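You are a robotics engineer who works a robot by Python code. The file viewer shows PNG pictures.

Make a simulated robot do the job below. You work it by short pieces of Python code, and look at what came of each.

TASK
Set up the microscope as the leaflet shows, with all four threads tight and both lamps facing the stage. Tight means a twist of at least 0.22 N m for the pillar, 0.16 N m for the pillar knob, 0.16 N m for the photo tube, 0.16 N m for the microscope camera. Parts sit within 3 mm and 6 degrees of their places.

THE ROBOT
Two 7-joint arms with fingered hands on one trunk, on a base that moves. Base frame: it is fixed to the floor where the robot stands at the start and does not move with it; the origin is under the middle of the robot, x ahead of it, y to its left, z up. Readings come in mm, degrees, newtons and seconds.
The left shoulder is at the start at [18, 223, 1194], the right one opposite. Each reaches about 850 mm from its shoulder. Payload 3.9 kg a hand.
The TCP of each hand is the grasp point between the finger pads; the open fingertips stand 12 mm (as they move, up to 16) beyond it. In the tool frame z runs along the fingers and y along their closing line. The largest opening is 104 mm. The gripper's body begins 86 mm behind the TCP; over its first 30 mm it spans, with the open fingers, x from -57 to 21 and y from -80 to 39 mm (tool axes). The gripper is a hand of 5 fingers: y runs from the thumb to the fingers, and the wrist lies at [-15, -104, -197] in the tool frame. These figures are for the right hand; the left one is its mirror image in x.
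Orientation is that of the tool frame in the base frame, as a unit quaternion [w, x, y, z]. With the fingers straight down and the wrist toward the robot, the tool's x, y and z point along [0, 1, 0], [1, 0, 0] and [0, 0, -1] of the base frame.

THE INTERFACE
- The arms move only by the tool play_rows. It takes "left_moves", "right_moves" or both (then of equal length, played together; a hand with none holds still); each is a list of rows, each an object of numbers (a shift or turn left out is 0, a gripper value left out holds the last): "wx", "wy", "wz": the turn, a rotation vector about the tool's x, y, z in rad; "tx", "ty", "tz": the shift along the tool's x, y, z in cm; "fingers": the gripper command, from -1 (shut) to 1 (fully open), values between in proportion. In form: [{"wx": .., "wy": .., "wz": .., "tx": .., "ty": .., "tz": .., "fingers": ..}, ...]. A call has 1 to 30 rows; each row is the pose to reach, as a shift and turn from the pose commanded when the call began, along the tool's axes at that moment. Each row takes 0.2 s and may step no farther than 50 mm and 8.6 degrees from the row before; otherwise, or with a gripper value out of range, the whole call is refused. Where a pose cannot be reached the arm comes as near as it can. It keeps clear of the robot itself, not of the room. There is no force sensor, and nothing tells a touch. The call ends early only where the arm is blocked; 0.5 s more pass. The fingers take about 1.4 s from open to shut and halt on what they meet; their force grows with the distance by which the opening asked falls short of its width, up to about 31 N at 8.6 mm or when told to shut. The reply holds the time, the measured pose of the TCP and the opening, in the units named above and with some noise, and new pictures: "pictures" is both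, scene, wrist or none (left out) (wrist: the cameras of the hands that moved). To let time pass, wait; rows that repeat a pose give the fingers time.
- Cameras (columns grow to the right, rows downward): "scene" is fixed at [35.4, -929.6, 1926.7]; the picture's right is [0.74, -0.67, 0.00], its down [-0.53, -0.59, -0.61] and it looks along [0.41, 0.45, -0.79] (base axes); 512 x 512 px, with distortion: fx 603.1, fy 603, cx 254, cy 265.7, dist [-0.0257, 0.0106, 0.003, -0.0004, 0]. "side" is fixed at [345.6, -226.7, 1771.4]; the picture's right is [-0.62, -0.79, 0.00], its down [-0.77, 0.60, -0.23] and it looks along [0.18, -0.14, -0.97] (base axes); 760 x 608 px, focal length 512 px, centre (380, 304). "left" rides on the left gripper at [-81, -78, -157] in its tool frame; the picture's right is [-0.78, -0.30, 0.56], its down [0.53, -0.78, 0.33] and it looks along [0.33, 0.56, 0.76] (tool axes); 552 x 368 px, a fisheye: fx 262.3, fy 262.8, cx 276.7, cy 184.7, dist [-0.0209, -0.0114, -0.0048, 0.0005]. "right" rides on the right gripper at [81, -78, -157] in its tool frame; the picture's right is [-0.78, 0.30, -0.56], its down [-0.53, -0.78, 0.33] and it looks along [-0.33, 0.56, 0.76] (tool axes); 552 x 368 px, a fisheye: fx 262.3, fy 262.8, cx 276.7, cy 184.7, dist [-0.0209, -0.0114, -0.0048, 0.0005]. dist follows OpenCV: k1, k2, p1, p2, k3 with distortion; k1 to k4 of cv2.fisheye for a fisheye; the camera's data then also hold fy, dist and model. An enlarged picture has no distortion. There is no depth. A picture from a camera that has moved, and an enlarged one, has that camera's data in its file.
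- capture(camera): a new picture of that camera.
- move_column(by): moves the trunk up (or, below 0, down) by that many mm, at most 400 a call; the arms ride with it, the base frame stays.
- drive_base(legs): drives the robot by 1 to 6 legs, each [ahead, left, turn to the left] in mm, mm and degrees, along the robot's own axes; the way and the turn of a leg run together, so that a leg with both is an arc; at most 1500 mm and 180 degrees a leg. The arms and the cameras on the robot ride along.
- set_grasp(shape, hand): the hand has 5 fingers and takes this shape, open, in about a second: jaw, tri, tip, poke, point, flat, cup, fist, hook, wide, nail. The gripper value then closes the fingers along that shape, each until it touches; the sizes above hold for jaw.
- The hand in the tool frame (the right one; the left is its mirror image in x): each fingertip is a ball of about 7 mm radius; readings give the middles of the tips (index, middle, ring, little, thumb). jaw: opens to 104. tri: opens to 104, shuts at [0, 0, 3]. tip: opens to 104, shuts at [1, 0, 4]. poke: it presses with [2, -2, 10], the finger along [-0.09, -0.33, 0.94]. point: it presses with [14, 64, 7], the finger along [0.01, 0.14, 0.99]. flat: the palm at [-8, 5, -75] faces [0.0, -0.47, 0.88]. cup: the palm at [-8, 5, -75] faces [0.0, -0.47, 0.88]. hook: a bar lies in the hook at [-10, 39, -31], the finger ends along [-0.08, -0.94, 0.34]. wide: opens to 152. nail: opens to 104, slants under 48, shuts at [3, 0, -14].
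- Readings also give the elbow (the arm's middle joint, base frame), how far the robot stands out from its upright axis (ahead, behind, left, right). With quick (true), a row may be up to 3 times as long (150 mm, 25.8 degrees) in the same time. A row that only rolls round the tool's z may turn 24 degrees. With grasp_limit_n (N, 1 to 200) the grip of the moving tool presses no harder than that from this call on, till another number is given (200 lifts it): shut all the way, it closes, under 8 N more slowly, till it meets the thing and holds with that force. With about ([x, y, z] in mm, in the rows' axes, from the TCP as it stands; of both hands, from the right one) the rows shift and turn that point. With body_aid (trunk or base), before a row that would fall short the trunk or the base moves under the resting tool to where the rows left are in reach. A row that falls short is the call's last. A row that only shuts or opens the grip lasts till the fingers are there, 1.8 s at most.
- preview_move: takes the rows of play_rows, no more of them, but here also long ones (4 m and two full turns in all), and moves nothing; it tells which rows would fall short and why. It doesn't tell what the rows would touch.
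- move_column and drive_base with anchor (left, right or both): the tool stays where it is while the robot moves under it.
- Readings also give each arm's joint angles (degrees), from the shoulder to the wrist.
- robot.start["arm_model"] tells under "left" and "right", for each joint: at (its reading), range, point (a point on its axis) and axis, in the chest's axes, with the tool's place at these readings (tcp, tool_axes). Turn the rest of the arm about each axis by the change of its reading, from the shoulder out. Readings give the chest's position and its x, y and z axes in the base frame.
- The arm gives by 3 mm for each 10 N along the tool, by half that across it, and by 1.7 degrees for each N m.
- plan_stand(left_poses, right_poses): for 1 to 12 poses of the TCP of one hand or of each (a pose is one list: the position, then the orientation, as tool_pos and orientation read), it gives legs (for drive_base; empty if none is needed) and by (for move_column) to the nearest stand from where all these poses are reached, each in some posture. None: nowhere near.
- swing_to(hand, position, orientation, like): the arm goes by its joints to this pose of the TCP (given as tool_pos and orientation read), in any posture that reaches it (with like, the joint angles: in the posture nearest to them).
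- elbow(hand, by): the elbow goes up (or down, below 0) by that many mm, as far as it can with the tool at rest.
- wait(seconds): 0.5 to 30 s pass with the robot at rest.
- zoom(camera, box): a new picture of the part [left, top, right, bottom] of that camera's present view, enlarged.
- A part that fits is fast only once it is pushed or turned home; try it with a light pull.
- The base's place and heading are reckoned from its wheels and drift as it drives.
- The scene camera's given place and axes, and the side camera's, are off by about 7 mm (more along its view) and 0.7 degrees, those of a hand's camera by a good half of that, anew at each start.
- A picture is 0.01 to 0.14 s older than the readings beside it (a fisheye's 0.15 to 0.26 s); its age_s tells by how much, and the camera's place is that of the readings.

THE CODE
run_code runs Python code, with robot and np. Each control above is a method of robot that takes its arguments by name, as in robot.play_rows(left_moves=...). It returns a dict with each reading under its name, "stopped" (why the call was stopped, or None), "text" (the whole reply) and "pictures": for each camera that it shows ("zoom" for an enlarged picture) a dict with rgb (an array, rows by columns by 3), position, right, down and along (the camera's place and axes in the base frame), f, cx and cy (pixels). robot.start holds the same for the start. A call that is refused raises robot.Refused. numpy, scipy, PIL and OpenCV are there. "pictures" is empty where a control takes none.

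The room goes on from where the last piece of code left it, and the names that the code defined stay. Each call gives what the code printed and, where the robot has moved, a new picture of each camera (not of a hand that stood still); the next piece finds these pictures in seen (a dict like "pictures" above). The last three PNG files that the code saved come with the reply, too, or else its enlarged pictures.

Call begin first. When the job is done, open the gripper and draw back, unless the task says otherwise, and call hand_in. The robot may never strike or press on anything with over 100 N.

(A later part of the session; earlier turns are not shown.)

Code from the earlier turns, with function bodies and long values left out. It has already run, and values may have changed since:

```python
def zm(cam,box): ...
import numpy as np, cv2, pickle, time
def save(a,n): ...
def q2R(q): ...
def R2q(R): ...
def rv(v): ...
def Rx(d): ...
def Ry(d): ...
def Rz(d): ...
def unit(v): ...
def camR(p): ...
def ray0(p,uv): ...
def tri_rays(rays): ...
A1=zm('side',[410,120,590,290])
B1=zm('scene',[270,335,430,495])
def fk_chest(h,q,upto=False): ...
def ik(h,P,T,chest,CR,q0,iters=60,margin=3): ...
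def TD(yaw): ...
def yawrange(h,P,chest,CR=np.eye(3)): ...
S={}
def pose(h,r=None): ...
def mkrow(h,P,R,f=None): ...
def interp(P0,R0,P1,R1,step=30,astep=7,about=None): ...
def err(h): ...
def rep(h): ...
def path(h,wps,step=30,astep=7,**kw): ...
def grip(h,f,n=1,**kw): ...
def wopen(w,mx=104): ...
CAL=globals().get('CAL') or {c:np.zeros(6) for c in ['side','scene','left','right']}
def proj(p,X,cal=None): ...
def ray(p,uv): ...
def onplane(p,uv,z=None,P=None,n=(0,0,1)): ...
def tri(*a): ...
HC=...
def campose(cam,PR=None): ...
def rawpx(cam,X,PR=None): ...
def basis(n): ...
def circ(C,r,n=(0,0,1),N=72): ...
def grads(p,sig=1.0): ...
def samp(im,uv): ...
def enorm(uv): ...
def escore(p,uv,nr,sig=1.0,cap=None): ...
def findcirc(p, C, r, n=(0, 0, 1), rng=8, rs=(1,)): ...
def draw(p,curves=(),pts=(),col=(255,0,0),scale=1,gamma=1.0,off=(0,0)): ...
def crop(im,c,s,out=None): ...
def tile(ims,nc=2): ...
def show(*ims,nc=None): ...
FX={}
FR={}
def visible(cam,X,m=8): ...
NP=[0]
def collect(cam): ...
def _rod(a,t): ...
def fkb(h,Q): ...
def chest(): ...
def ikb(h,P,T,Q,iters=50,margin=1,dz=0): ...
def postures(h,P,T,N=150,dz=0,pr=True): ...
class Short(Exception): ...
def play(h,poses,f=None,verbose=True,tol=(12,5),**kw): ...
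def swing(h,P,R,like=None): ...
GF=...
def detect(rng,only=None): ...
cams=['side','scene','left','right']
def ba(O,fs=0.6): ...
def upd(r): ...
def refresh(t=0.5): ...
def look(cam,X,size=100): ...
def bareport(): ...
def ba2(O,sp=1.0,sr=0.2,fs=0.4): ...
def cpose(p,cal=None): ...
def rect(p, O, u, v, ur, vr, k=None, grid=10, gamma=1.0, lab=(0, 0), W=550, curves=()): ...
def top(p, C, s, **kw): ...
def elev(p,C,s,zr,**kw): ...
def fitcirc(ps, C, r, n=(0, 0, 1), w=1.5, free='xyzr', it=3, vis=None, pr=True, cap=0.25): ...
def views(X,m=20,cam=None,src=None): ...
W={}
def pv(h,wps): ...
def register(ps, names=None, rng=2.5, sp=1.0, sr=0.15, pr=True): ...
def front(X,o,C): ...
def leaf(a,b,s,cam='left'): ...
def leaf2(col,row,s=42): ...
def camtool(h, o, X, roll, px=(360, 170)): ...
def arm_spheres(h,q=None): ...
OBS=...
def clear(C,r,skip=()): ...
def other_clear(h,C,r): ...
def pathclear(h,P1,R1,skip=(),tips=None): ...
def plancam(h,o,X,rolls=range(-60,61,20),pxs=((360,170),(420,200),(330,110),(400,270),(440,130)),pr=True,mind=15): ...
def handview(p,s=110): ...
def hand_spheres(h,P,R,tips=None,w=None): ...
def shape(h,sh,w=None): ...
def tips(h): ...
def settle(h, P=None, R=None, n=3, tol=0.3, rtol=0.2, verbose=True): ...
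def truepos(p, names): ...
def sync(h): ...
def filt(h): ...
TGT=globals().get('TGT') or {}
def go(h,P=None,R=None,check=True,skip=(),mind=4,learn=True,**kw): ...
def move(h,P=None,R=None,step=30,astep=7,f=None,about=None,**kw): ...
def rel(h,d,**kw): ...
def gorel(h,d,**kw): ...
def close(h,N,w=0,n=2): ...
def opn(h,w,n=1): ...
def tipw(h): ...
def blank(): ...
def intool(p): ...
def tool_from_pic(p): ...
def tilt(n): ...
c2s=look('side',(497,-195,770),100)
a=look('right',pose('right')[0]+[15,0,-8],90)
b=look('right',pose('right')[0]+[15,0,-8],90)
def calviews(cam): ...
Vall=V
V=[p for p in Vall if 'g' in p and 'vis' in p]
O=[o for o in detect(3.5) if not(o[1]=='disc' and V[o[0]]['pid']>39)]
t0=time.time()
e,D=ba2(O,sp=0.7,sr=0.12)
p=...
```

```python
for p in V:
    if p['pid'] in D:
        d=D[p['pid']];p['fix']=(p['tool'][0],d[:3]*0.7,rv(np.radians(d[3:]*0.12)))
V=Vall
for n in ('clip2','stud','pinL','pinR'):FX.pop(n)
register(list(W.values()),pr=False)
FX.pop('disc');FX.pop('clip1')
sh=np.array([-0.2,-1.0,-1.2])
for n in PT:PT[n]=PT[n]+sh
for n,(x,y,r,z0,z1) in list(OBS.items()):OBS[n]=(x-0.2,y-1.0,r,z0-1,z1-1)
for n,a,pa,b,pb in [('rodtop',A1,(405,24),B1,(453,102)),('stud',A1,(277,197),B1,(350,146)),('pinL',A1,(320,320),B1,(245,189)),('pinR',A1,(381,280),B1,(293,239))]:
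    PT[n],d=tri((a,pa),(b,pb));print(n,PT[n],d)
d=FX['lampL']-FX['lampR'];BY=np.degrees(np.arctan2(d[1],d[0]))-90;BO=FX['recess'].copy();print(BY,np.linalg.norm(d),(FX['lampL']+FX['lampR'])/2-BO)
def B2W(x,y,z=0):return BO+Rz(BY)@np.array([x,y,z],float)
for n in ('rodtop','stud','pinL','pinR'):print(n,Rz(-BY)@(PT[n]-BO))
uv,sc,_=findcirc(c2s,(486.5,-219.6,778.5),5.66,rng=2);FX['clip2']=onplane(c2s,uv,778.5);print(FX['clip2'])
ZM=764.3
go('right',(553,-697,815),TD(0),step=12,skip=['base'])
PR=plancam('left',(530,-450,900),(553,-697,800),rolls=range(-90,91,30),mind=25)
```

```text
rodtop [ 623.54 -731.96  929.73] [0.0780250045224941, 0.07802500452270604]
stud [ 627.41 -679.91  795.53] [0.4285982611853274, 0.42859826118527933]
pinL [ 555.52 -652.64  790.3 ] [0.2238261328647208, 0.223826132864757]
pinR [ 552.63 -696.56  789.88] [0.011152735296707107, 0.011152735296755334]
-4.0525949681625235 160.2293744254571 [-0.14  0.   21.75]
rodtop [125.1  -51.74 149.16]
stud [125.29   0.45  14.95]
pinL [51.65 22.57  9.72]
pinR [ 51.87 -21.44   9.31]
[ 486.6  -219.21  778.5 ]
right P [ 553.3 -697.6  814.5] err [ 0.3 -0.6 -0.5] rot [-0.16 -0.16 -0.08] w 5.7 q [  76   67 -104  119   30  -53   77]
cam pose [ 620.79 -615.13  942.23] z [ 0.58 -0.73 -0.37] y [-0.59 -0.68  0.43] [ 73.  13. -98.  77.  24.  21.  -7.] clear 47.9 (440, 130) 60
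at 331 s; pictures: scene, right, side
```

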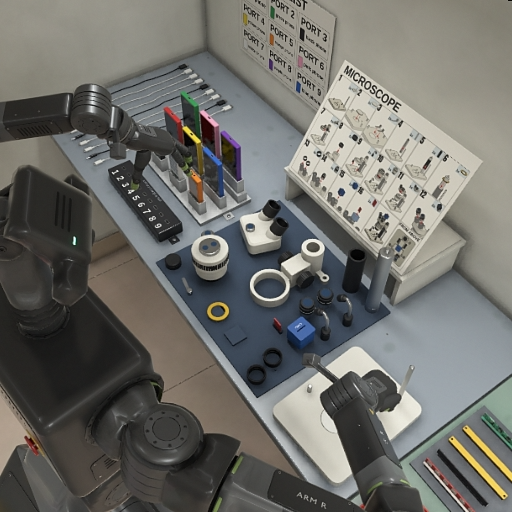

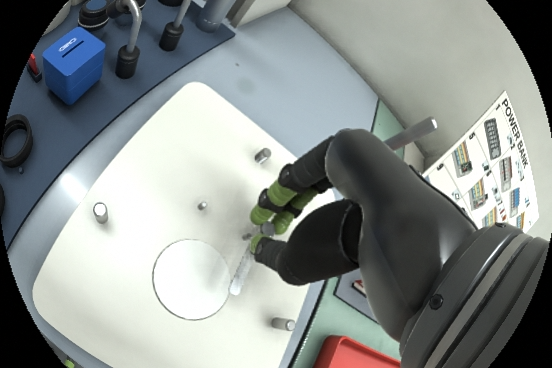

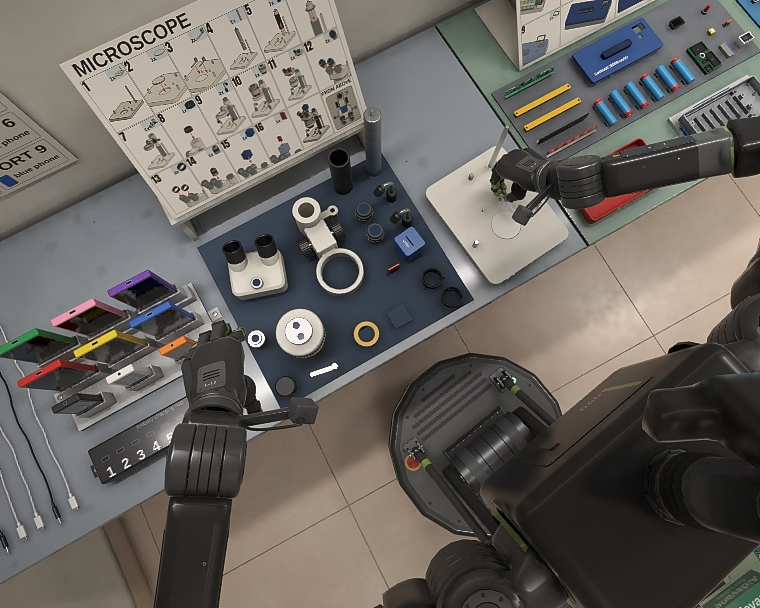

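```python
PT['pinL']=B2W(52,22,9.5);PT['pinR']=B2W(52,-22,9.5)
opn('left',30)
go('left',(580,-380,1030),TD(-40))
go('left',PR[0]+[0,60,50],PR[1]);go('left',*PR)
X=PT['pinR']+[0,0,8]
pl=look('left',X+[-12,0,0],90);pr_=look('right',X,60);ps=look('side',X+[-12,0,0],90)
hub=pose('right')[0]+[0,0,-1.3]
def clipc(top,n=(0,0,1)):return [circ(top,5.66,n,24),circ(top-unit(n)*14,6.5,n,24)]
show(*[draw(p,clipc(hub)+[circ(PT['pinR'],1.9,N=12)]) for p in (pl,pr_,ps)],nc=3)
```

```text
left width 30.5 tips [[-5.6, 22.1, 2.6], [12.2, 22.4, 4.1], [27.2, 22.9, 0.3], [43.2, 25.0, -12.2], [-0.1, -22.7, 3.2]]
left P [ 581.4 -379.9 1030.8] err [1.4 0.1 0.8] rot [ 0.21  0.35 -0.1 ] w 30.8 q [ 96  37 -85 112  73 -66  40]
left P [ 621.1 -553.8  992.8] err [0.31 1.33 0.57] rot [-0.26 -0.27  0.01] w 30.8 q [ 80  24 -99  89  23  21  -2]
left P [ 620.8 -614.1  941.6] err [ 0.01  1.03 -0.63] rot [-0.06 -0.19 -0.06] w 30.8 q [ 73  14 -97  78  21  21  -6]
at 342 s; pictures: scene, left, side
```

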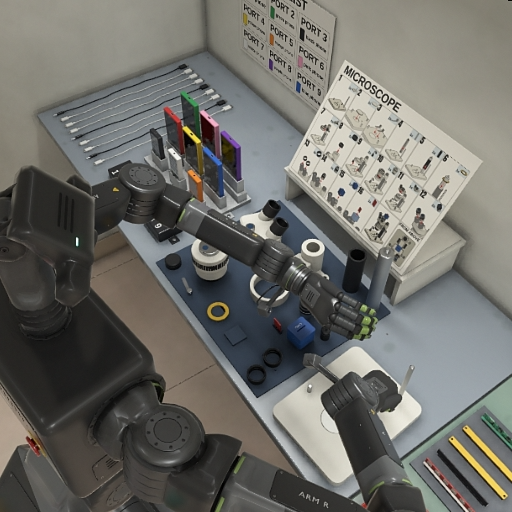

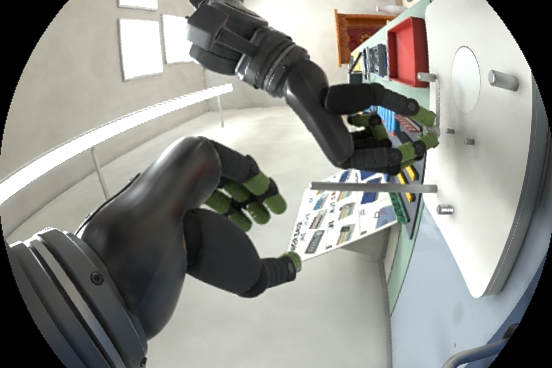

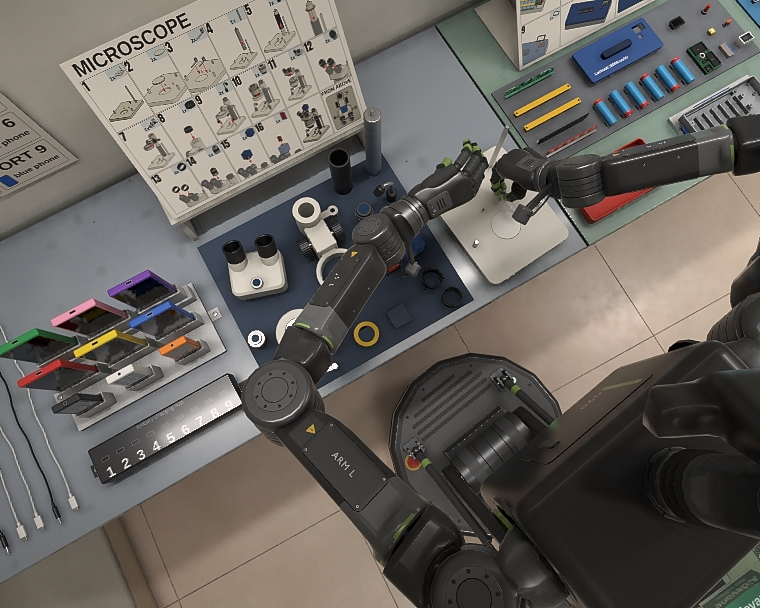

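```python
cv=clipc(hub)+[circ(PT['pinR'],1.9,N=12)]
show(elev(pl,X,30,(772,832),grid=5,curves=cv),draw(pr_,cv))
```

```text
at 342 s; pictures: v027.png
```

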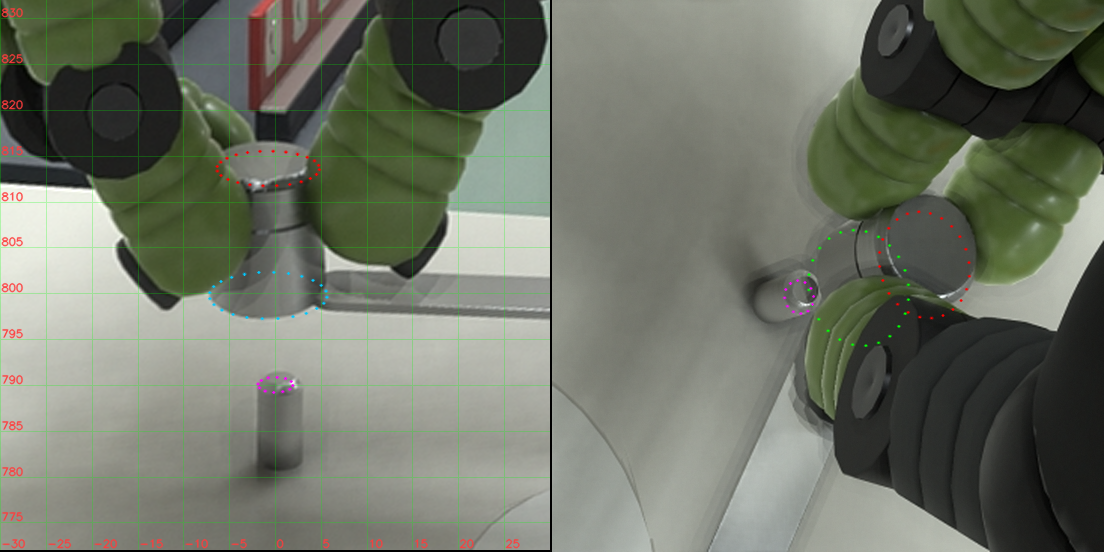

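```python
lib13=r'''
def pin(p,X,uv):
    p['fix']=None;o,d=ray(p,uv);X=np.array(X,float);t=(X-o)-d*((X-o)@d);p['fix']=(X,t,np.eye(3));return t
def pincirc(p,X,r,n=(0,0,1),rng=2.5):
    p['fix']=None;uv,sc,_=findcirc(p,X,r,n,rng=rng);t=pin(p,X,uv);print('pin',p['cam'],t,round(sc,1));return t
def elevpt(p,C,a,z):
    # pixel of the point read at (a,z) in elev(p,C,...)
    o,_=cpose(p);d=np.array(C,float)-o;d[2]=0;d=unit(d);return proj(p,np.array([C[0]+a*d[1],C[1]-a*d[0],z]))
'''
open('lib13.py','w').write(lib13); exec(lib13)
uvp=elevpt(pl,X,0.4,790.3);uvh=elevpt(pl,X,-0.9,814.3);uvb=elevpt(pl,X,-0.85,799.9)
print(pin(pl,PT['pinR'],uvp),pin(pr_,PT['pinR'],(251.5,290)))
H,d=tri((pl,uvh),(pr_,(377,245)));print(H,d,H-PT['pinR'])
Hb=onplane(pl,uvb,P=H,n=unit(H-pl['position'])*[1,1,0]);print(Hb)
pb=look('right',X+[-25,0,5],90);pb['fix']=pr_['fix']
show(top(pb,(H[0]-20,H[1],H[2]-13.3),35),top(ps,(H[0]-20,H[1],H[2]-13.3),35))
show(elev(pl,X+[-20,0,0],35,(765,835),grid=5))
```

```text
[ 0.39  0.12 -0.19] [-0.84  0.1  -0.38]
[ 554.37 -699.03  813.48] [0.1774820616296716, 0.17748206162997918] [ 1.65 -1.9  23.41]
[ 554.17 -699.05  798.87]
at 342 s; pictures: v028.png, v029.png
```

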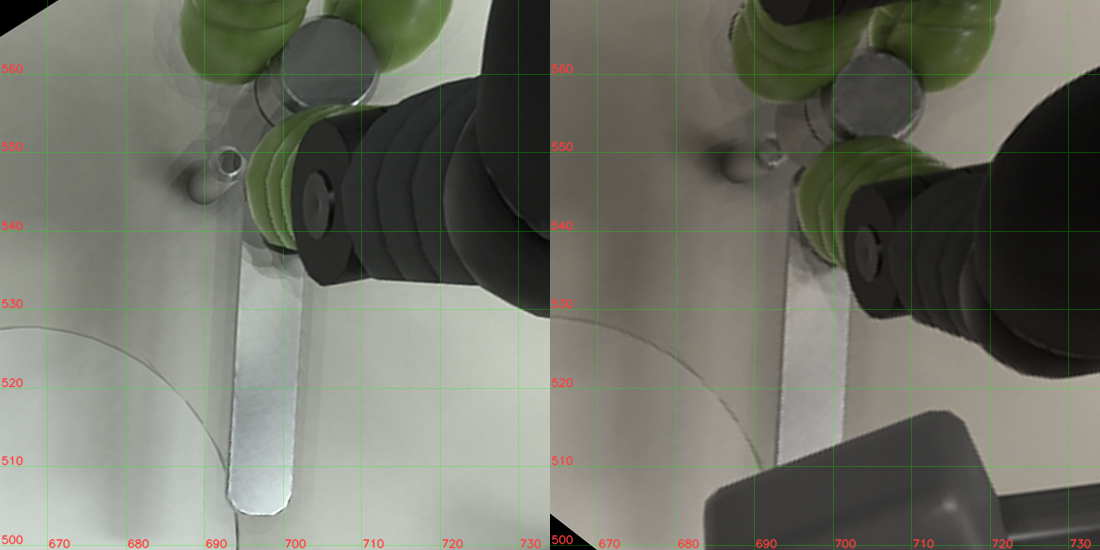

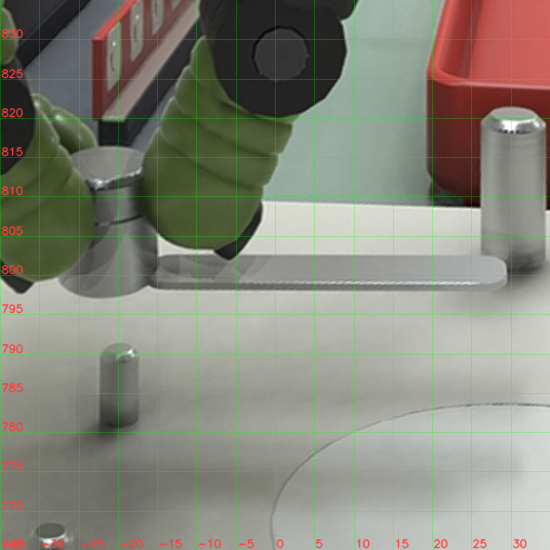

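```python
move('right',TGT['right'][0]+[-1.55,1.9,-6.5],TD(-1.7),step=4)
pl2=look('left',X,60);pl2['fix']=pl['fix'];pr2=look('right',X,60)
H2=PT['pinR']+[0,0,16.9]
cv=clipc(H2)+[circ(PT['pinR'],1.9,N=12)]
show(elev(pl2,X,20,(775,815),grid=5,curves=cv),draw(pr2,cv))
```

```text
right P [ 553.1 -695.6  807.7] err [ 1.65 -0.5  -0.8 ] rot [0.   0.16 0.4 ] w 4.8 q [  76   66 -106  119   28  -54   80]
at 344 s; pictures: scene, right, side, v030.png
```

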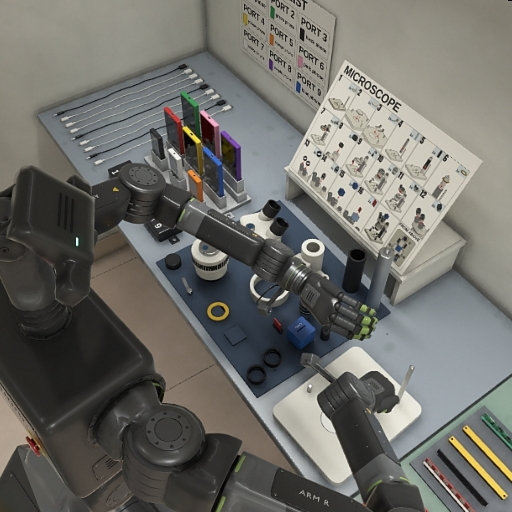

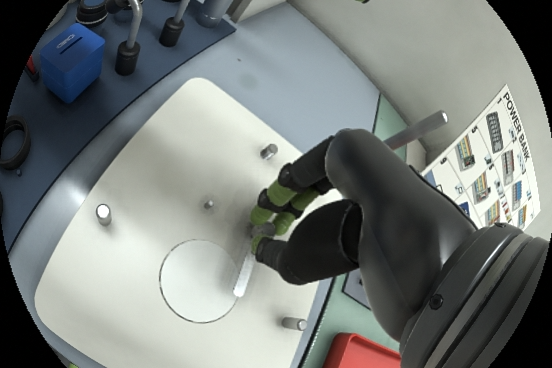

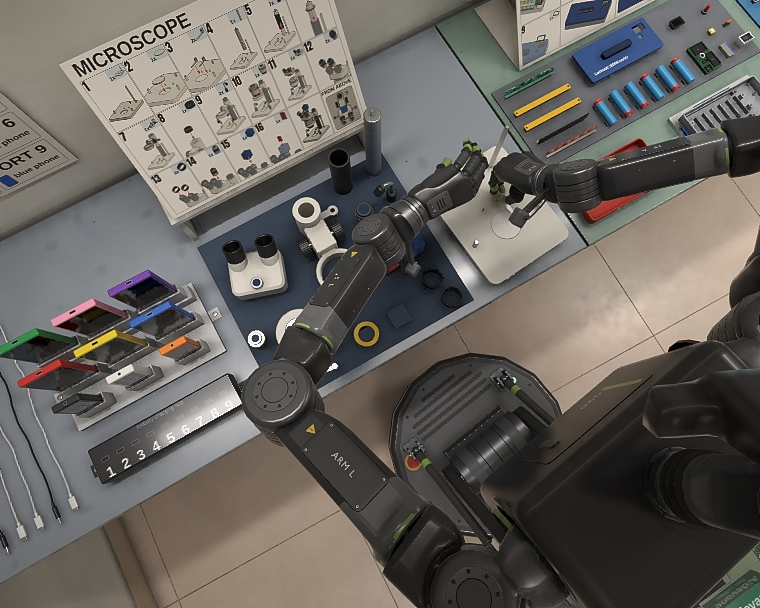

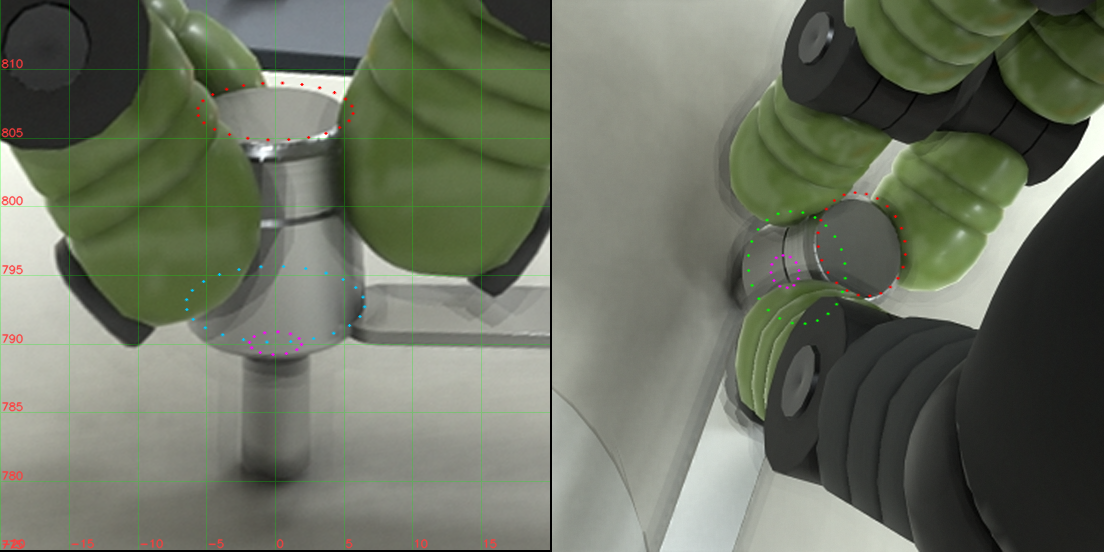

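```python
ims=[]
for dz in (-4,-3):
    rel('right',(0,0,dz),step=1.5);p=look('left',X,60);p['fix']=pl['fix'];ims.append(elev(p,X,20,(775,815),grid=5))
tips('right');show(*ims)
```

```text
right P [ 552.3 -695.6  805. ] err [ 0.85 -0.5   0.5 ] rot [0.08 0.08 0.4 ] w 4.0 q [  76   66 -106  119   28  -54   80]
right P [ 551.2 -695.7  802.8] err [-0.25 -0.6   1.3 ] rot [0.   0.16 0.4 ] w 4.2 q [  75   66 -106  119   27  -54   80]
right width 4.3 tips [[8.1, 7.1, 3.9], [-8.7, 8.3, 4.5], [-24.8, -4.8, -65.4], [-36.7, -5.0, -69.4], [0.1, -12.4, 3.8]]
at 347 s; pictures: scene, right, side, v031.png
```

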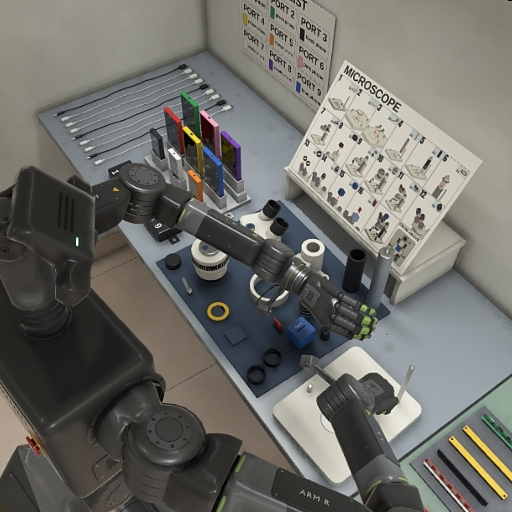

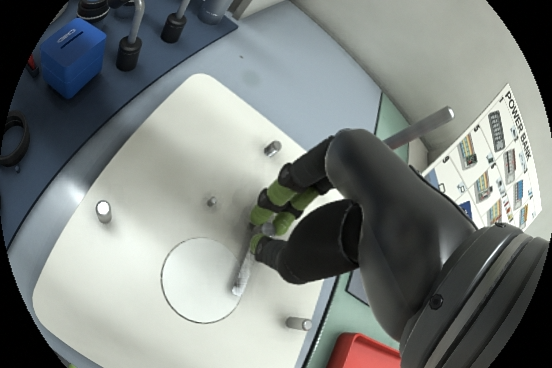

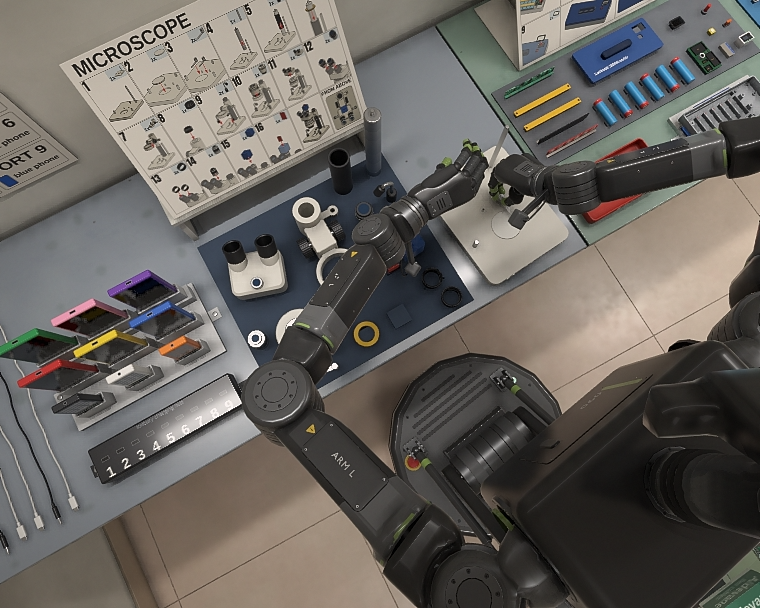

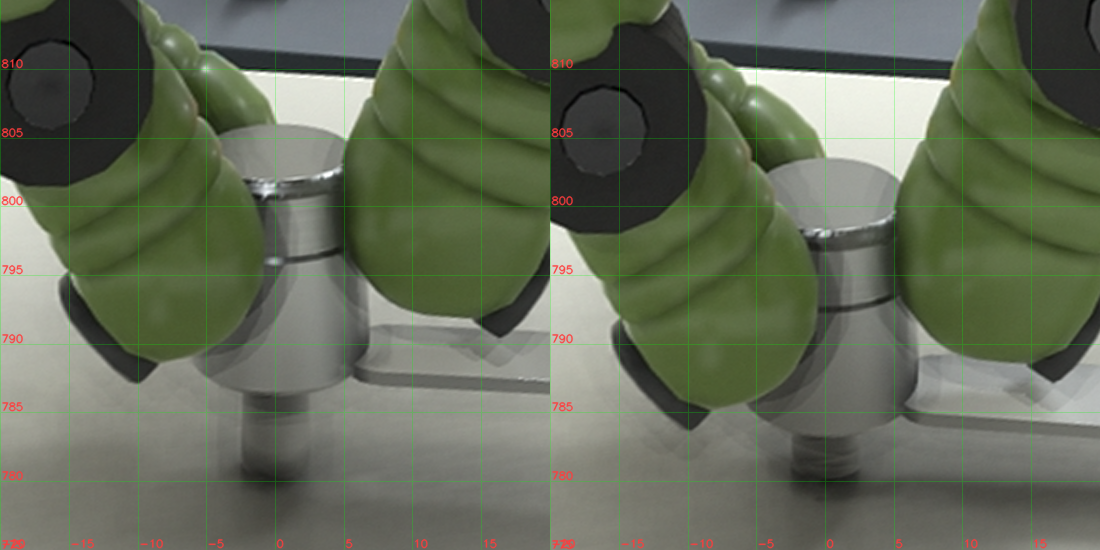

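```python
ims=[]
for dz in (-4,-2.5):
    rel('right',(0,0,dz),step=1.5);p=look('left',X,60);p['fix']=pl['fix'];ims.append(elev(p,X,20,(775,815),grid=5))
tips('right');show(*ims)
```

```text
right P [ 551.6 -695.6  797.3] err [ 0.15 -0.5  -0.2 ] rot [0.08 0.08 0.4 ] w 4.3 q [  75   66 -106  118   27  -53   81]
right P [ 553.2 -696.7  795.5] err [ 1.75 -1.6   0.5 ] rot [ 0.16 -0.    0.24] w 5.3 q [  74   66 -106  118   26  -53   81]
right width 5.2 tips [[9.2, 6.5, 4.5], [-9.1, 8.1, 2.9], [-24.8, -4.8, -65.4], [-36.7, -5.0, -69.4], [0.1, -12.4, 3.8]]
at 350 s; pictures: scene, right, side, v032.png
```

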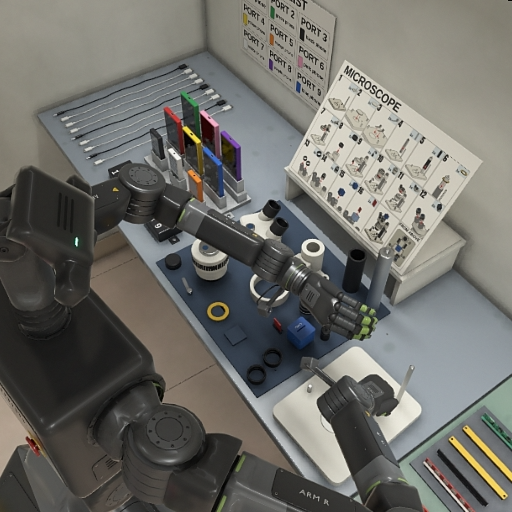

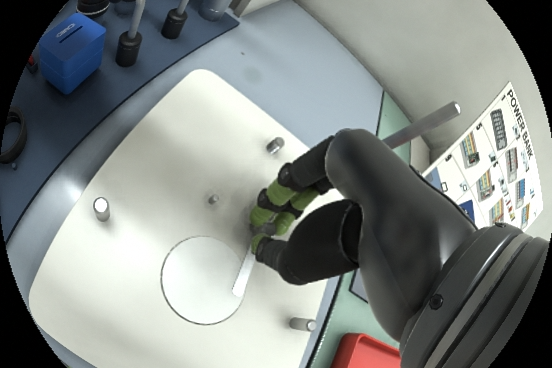

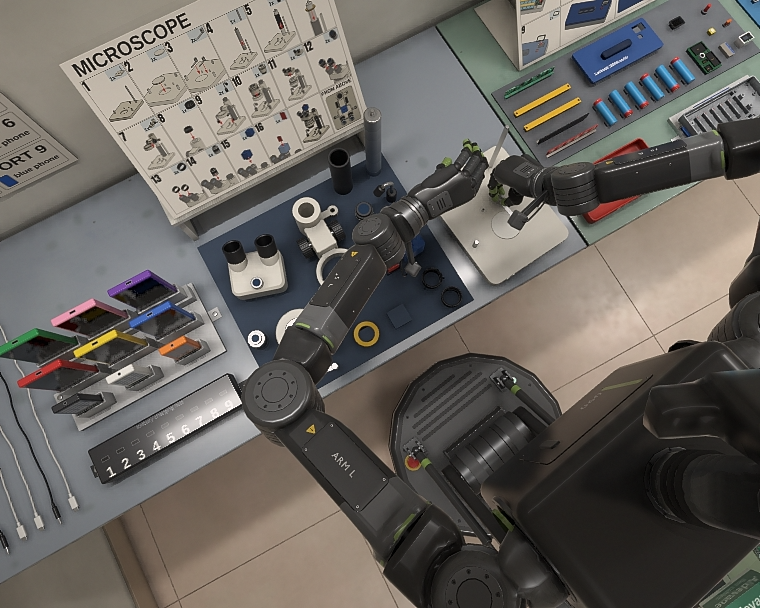

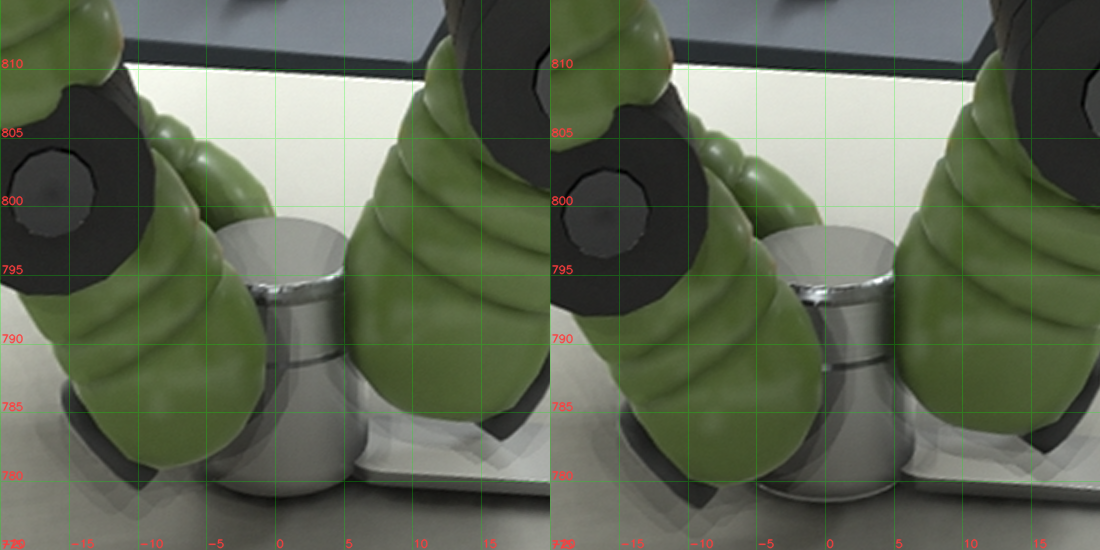

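```python
rel('right',(0,0,-1.5),step=1.5);p=look('left',X,60);p['fix']=pl['fix'];a=elev(p,X,20,(775,815),grid=5)
rel('right',(0,0,1.2));opn('right',24);rel('right',(0,0,40),step=10)
p=look('left',X+[-15,0,-10],90);p['fix']=pl['fix'];b=elev(p,X+[-20,0,0],35,(765,835),grid=5)
go('right',(540,-790,900),TD(10))
ps=look('side',B2W(25,0,0),120)
show(a,b);show(rect(ps,B2W(25,0,1),Rz(BY)@[0,-1,0],Rz(BY)@[1,0,0],(-45,45),(-45,45)))
```

```text
right P [ 553.2 -696.7  795. ] err [ 1.75 -1.6   1.5 ] rot [ 0.16 -0.    0.24] w 5.2 q [  74   66 -106  118   26  -53   81]
right P [ 553.2 -696.8  795.1] err [ 1.75 -1.7   0.4 ] rot [ 0.16 -0.    0.24] w 5.1 q [  74   66 -106  118   26  -53   81]
right width 30.6 tips [[9.7, 18.9, 3.4], [-9.4, 18.8, 2.6], [-24.7, -7.0, -56.4], [-36.2, -8.0, -63.9], [-0.3, -24.6, 1.7]]
right P [ 551.4 -695.9  835.3] err [-0.05 -0.8   0.6 ] rot [0.08 0.08 0.4 ] w 25.1 q [  78   68 -103  122   33  -57   77]
right P [ 539.1 -790.1  902.4] err [-0.9 -0.1  2.4] rot [ 0.15  0.18 -0.02] w 25.1 q [  87   87 -100  119   63  -44   33]
at 357 s; pictures: scene, right, side, v033.png, v034.png
```

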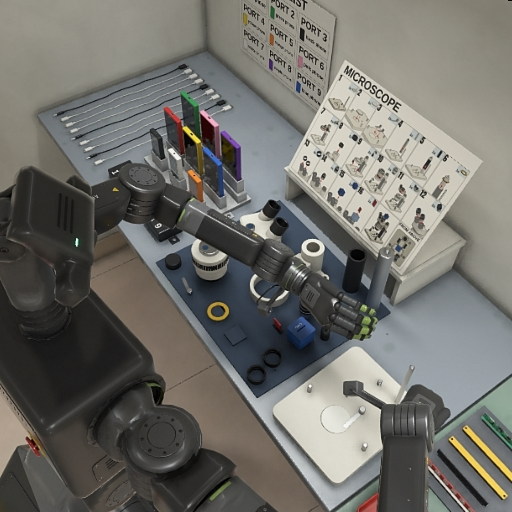

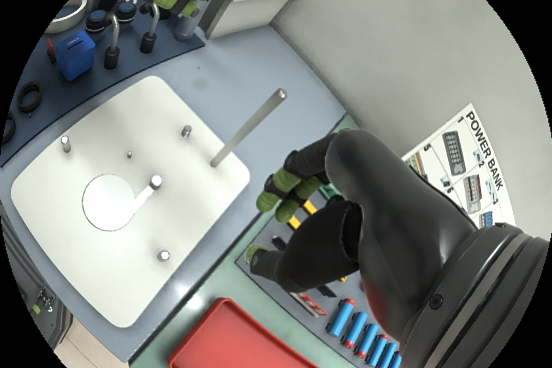

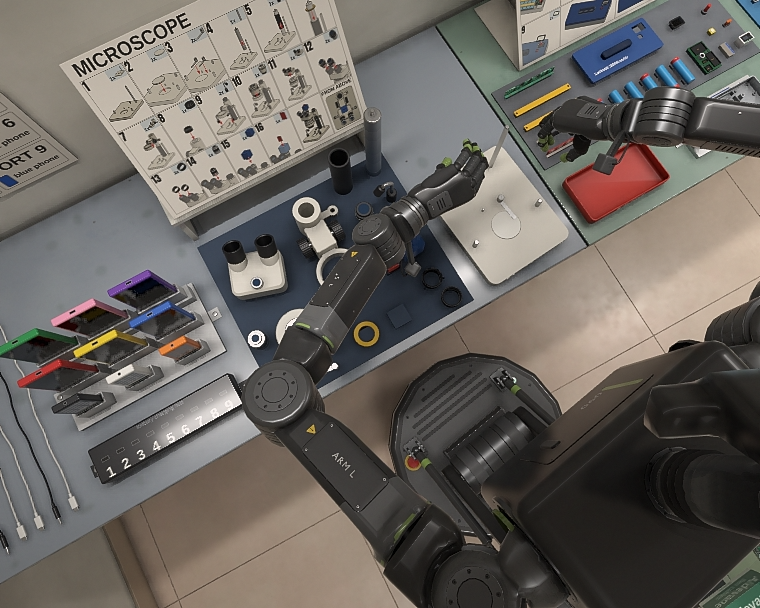

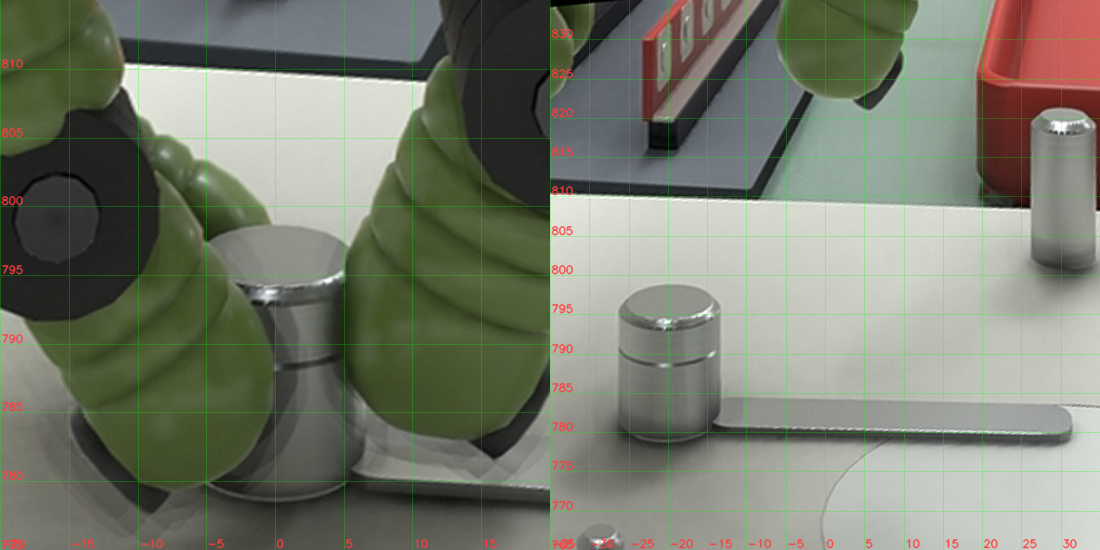

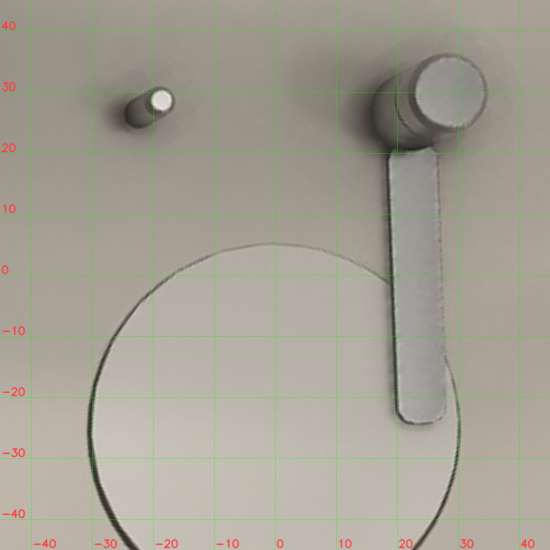

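```python
OBSL=(TGT['left'][0].copy(),TGT['left'][1].copy())
OBS['clipR']=(552.7,-697.1,7,780,795)
go('right',(540,-850,960),TD(10))
go('left',PR[0]+[0,60,60],PR[1]);go('left',(560,-330,1000),TD(-10))
shape('left','tri',23)
X=FX['clip2']
for y in (50,60,70,80,90):
    C,r=hand_spheres('left',np.array([X[0],X[1],780.5]),TD(y));print(y,clear(C,r))
postures('left',(X[0],X[1],780.5),TD(70));print();postures('left',(460,-630,797),TD(-40))
```

```text
right P [ 541.  -848.8  959.8] err [ 1.   1.2 -0.2] rot [ 0.13  0.34 -0.02] w 25.1 q [ 92  92 -93 113  80 -51  14]
left P [ 619.6 -554.5 1000.9] err [-1.19  0.63 -1.33] rot [ 0.01 -0.14 -0.19] w 30.8 q [ 81  25 -98  90  22  20   0]
left P [ 560.6 -329.  1001.9] err [0.6 1.  1.9] rot [ 0.15 -0.18 -0.14] w 30.8 q [  63   30  -51  124   43 -106   56]
left width 21.3 tips [[-7.8, 18.5, 4.3], [9.0, 17.7, 4.6], [25.8, -7.9, -55.3], [36.6, -8.3, -60.8], [0.1, -20.3, 2.9]]
50 [(-8.6, 'zoom'), (2.9, 'table'), (36.9, 'knob')]
60 [(-2.1, 'zoom'), (2.9, 'table'), (35.0, 'knob')]
70 [(2.5, 'zoom'), (2.9, 'table'), (35.3, 'knob')]
80 [(2.9, 'table'), (7.7, 'zoom'), (35.0, 'knob')]
90 [(2.9, 'table'), (13.1, 'zoom'), (35.0, 'knob')]
[  78   32 -113  115   52 -104  161] margin 11 elbow [ 420.  -33. 1096.]
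[   2  -12  -14  115  -51 -105   64] margin 10 elbow [ 163. -269.  855.]
[   4   -7  -18  115  133  109 -112] margin 6 elbow [ 171. -241.  850.]
[  66   35  -99  115 -136  112  -27] margin 3 elbow [ 394.  -21. 1049.]
[ 104   12 -146  115 -109   74   -3] margin 1 elbow [ 463. -134. 1222.]

[ 56  -6 -90  91  23 -74  59] margin 17 elbow [ 405. -249.  983.]
[ 33 -11 -68  91   5 -80  34] margin 12 elbow [ 313. -272.  904.]
[  85  -13 -117   91   40  -57   88] margin 10 elbow [ 455. -285. 1123.]
[  56   -6  -89   91 -158   74 -121] margin 6 elbow [ 403. -249.  980.]
[  94  -18 -125   91 -136   50  -81] margin 5 elbow [ 450. -313. 1171.]
at 365 s; pictures: scene, right, left, side
```

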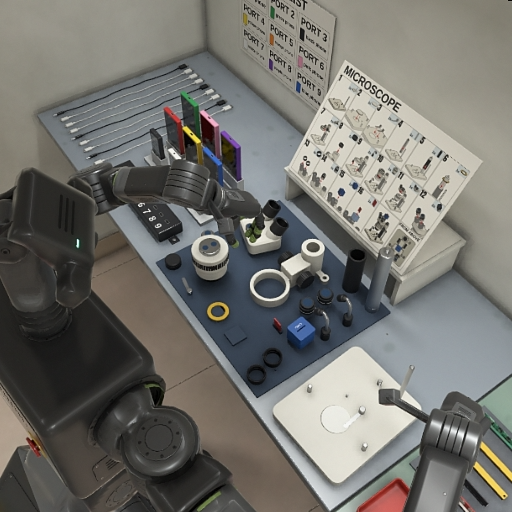

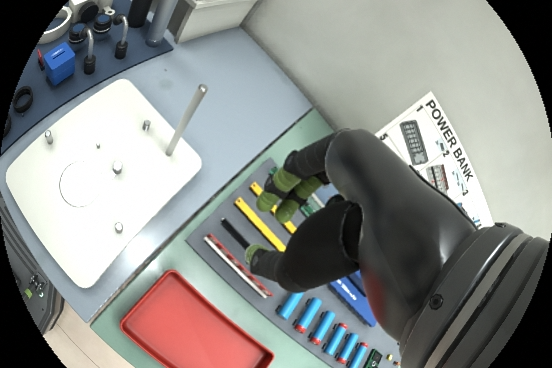

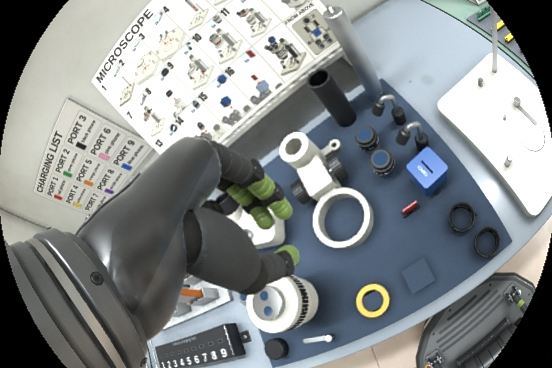

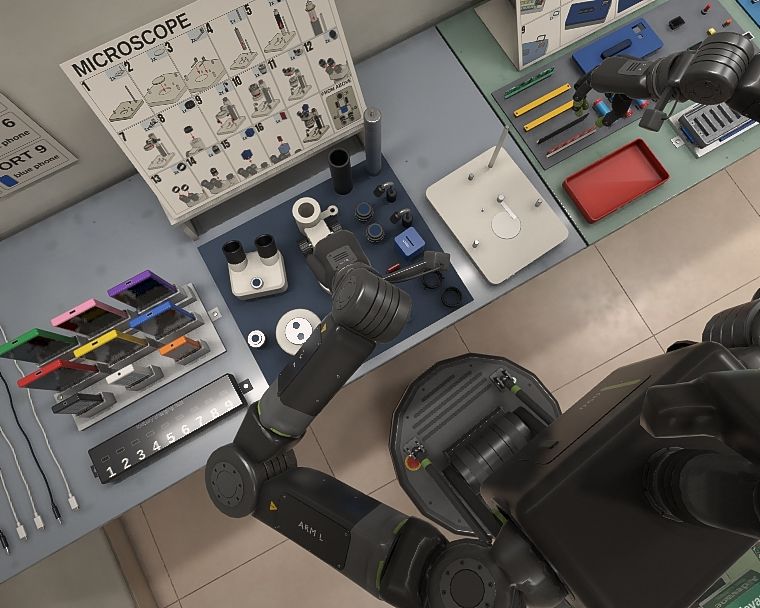

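```python
go('left',(510,-260,930),TD(20))
go('left',(X[0]-10,X[1],880),TD(55))
go('left',(X[0]-10,X[1],830),TD(76),mind=3)
go('left',(X[0],X[1],800),TD(76),mind=3,step=10)
p=look('left',X+[20,0,20],150);register([p],['clip2']);ps=look('side',X+[20,0,20],170);show(draw(p,[circ(X,5.66,N=20)],tipw('left')),ps)
```

```text
left P [ 507.9 -259.7  929.9] err [-2.1  0.3 -0.1] rot [ 0.09 -0.07 -0.05] w 23.1 q [  65   43  -72  135   37 -111   96]
left P [ 476.4 -217.4  880.2] err [-0.2   1.81  0.2 ] rot [ 0.07 -0.14  0.34] w 23.1 q [  79   41  -98  132   50 -115  144]
left P [ 475.3 -218.3  829.5] err [-1.3   0.91 -0.5 ] rot [ 0.24  0.09 -0.01] w 23.1 q [  75   35 -101  120   57 -116  163]
left P [ 487.8 -219.5  798.9] err [ 1.2  -0.29 -1.1 ] rot [ 0.23 -0.03 -0.14] w 23.1 q [  76   33 -107  115   56 -109  163]
reg [-0.27 -1.72 -0.83] [-0.01  0.    0.  ] [('clip2', 0.08)]
at 372 s; pictures: scene, left, side, v035.png
```

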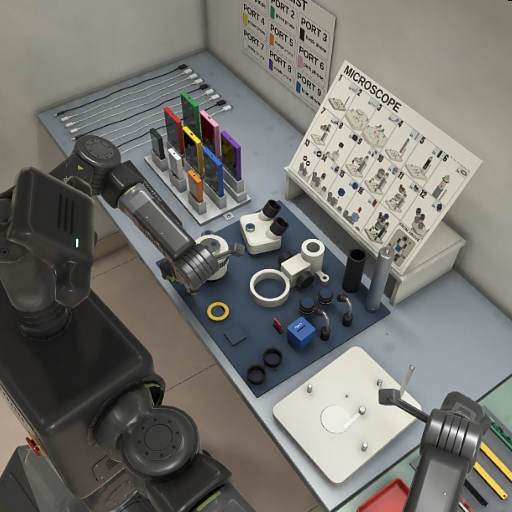

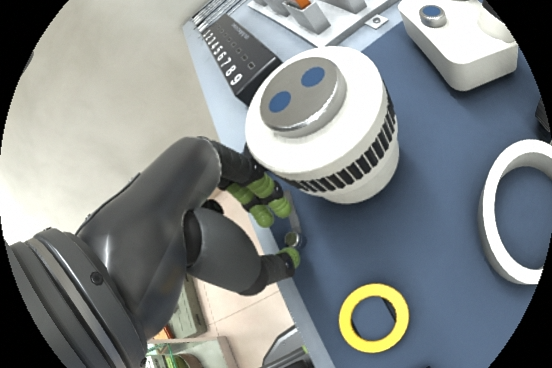

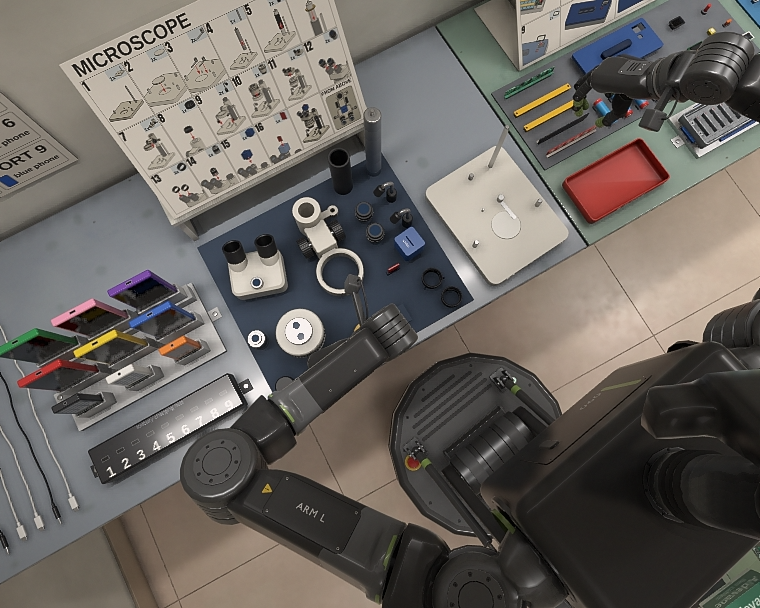

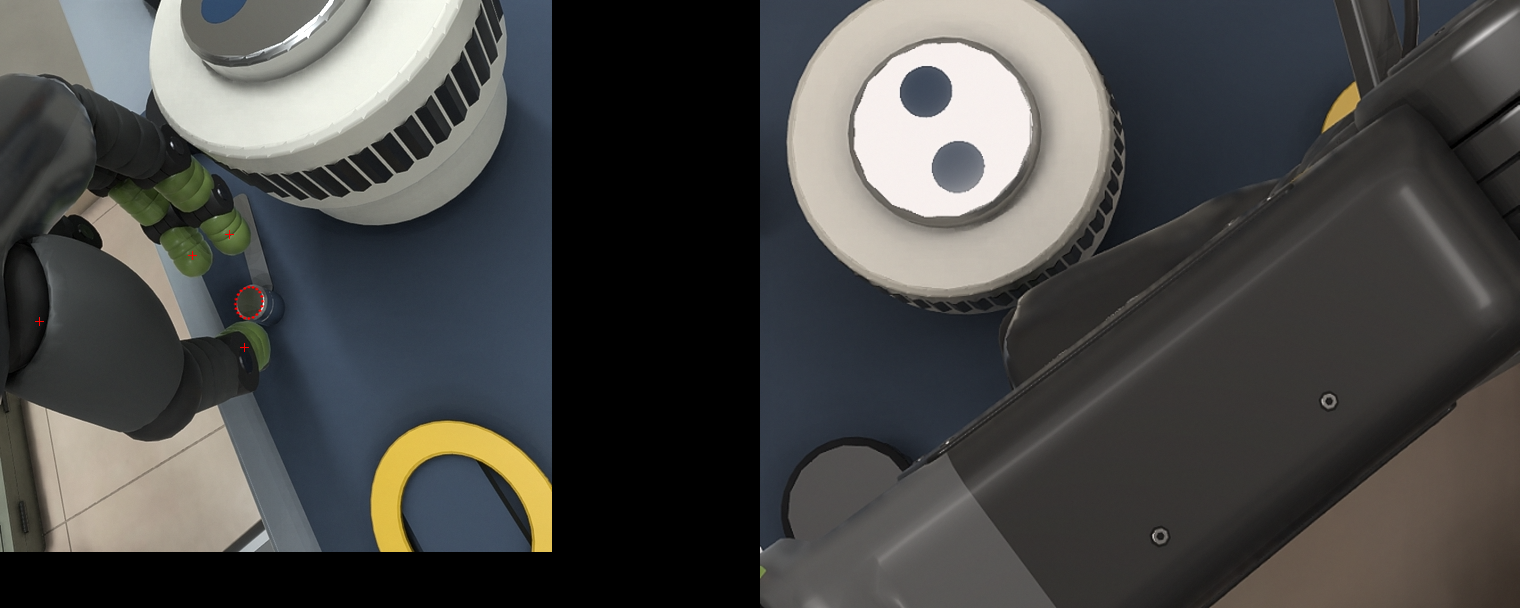

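```python
Pt,Rt=tool_from_pic(p);print(Pt-TGT['left'][0])
d=(Pt-TGT['left'][0])*0.6
go('left',(X[0]-d[0],X[1]-d[1]+0.5,780.0),step=5,mind=1)
close('left',8)
p=look('left',X,90)
rel('left',(0,0,15),step=5);rel('left',(-10,-10,40),step=10);tips('left')
show(p,look('left',pose('left')[0],90))
```

```text
[ 1.62 -0.46 -1.26]
left P [ 484.9 -218.5  780.2] err [-0.73 -0.07  0.2 ] rot [-0.36 -0.07 -0.14] w 23.1 q [  74   33 -108  114   53 -107  163]
left width 3.3 tips [[-10.5, 6.6, 4.5], [9.5, 7.6, 4.5], [24.8, -6.4, -62.9], [36.9, -6.8, -69.5], [0.2, -12.5, 2.6]]
left P [ 485.6 -219.2  794.9] err [-0.03 -0.77 -0.1 ] rot [-0.37 -0.19 -0.14] w 2.3 q [  75   34 -106  115   54 -109  163]
left P [ 475.8 -228.1  834.3] err [ 0.17  0.33 -0.7 ] rot [ 0.04  0.34 -0.02] w 2.3 q [  82   33 -107  120   62 -111  167]
left width 2.3 tips [[-9.6, 6.4, 3.9], [9.5, 7.6, 4.5], [24.8, -5.4, -64.8], [37.5, -5.7, -69.8], [0.2, -12.5, 2.6]]
at 378 s; pictures: scene, left, side, v036.png
```

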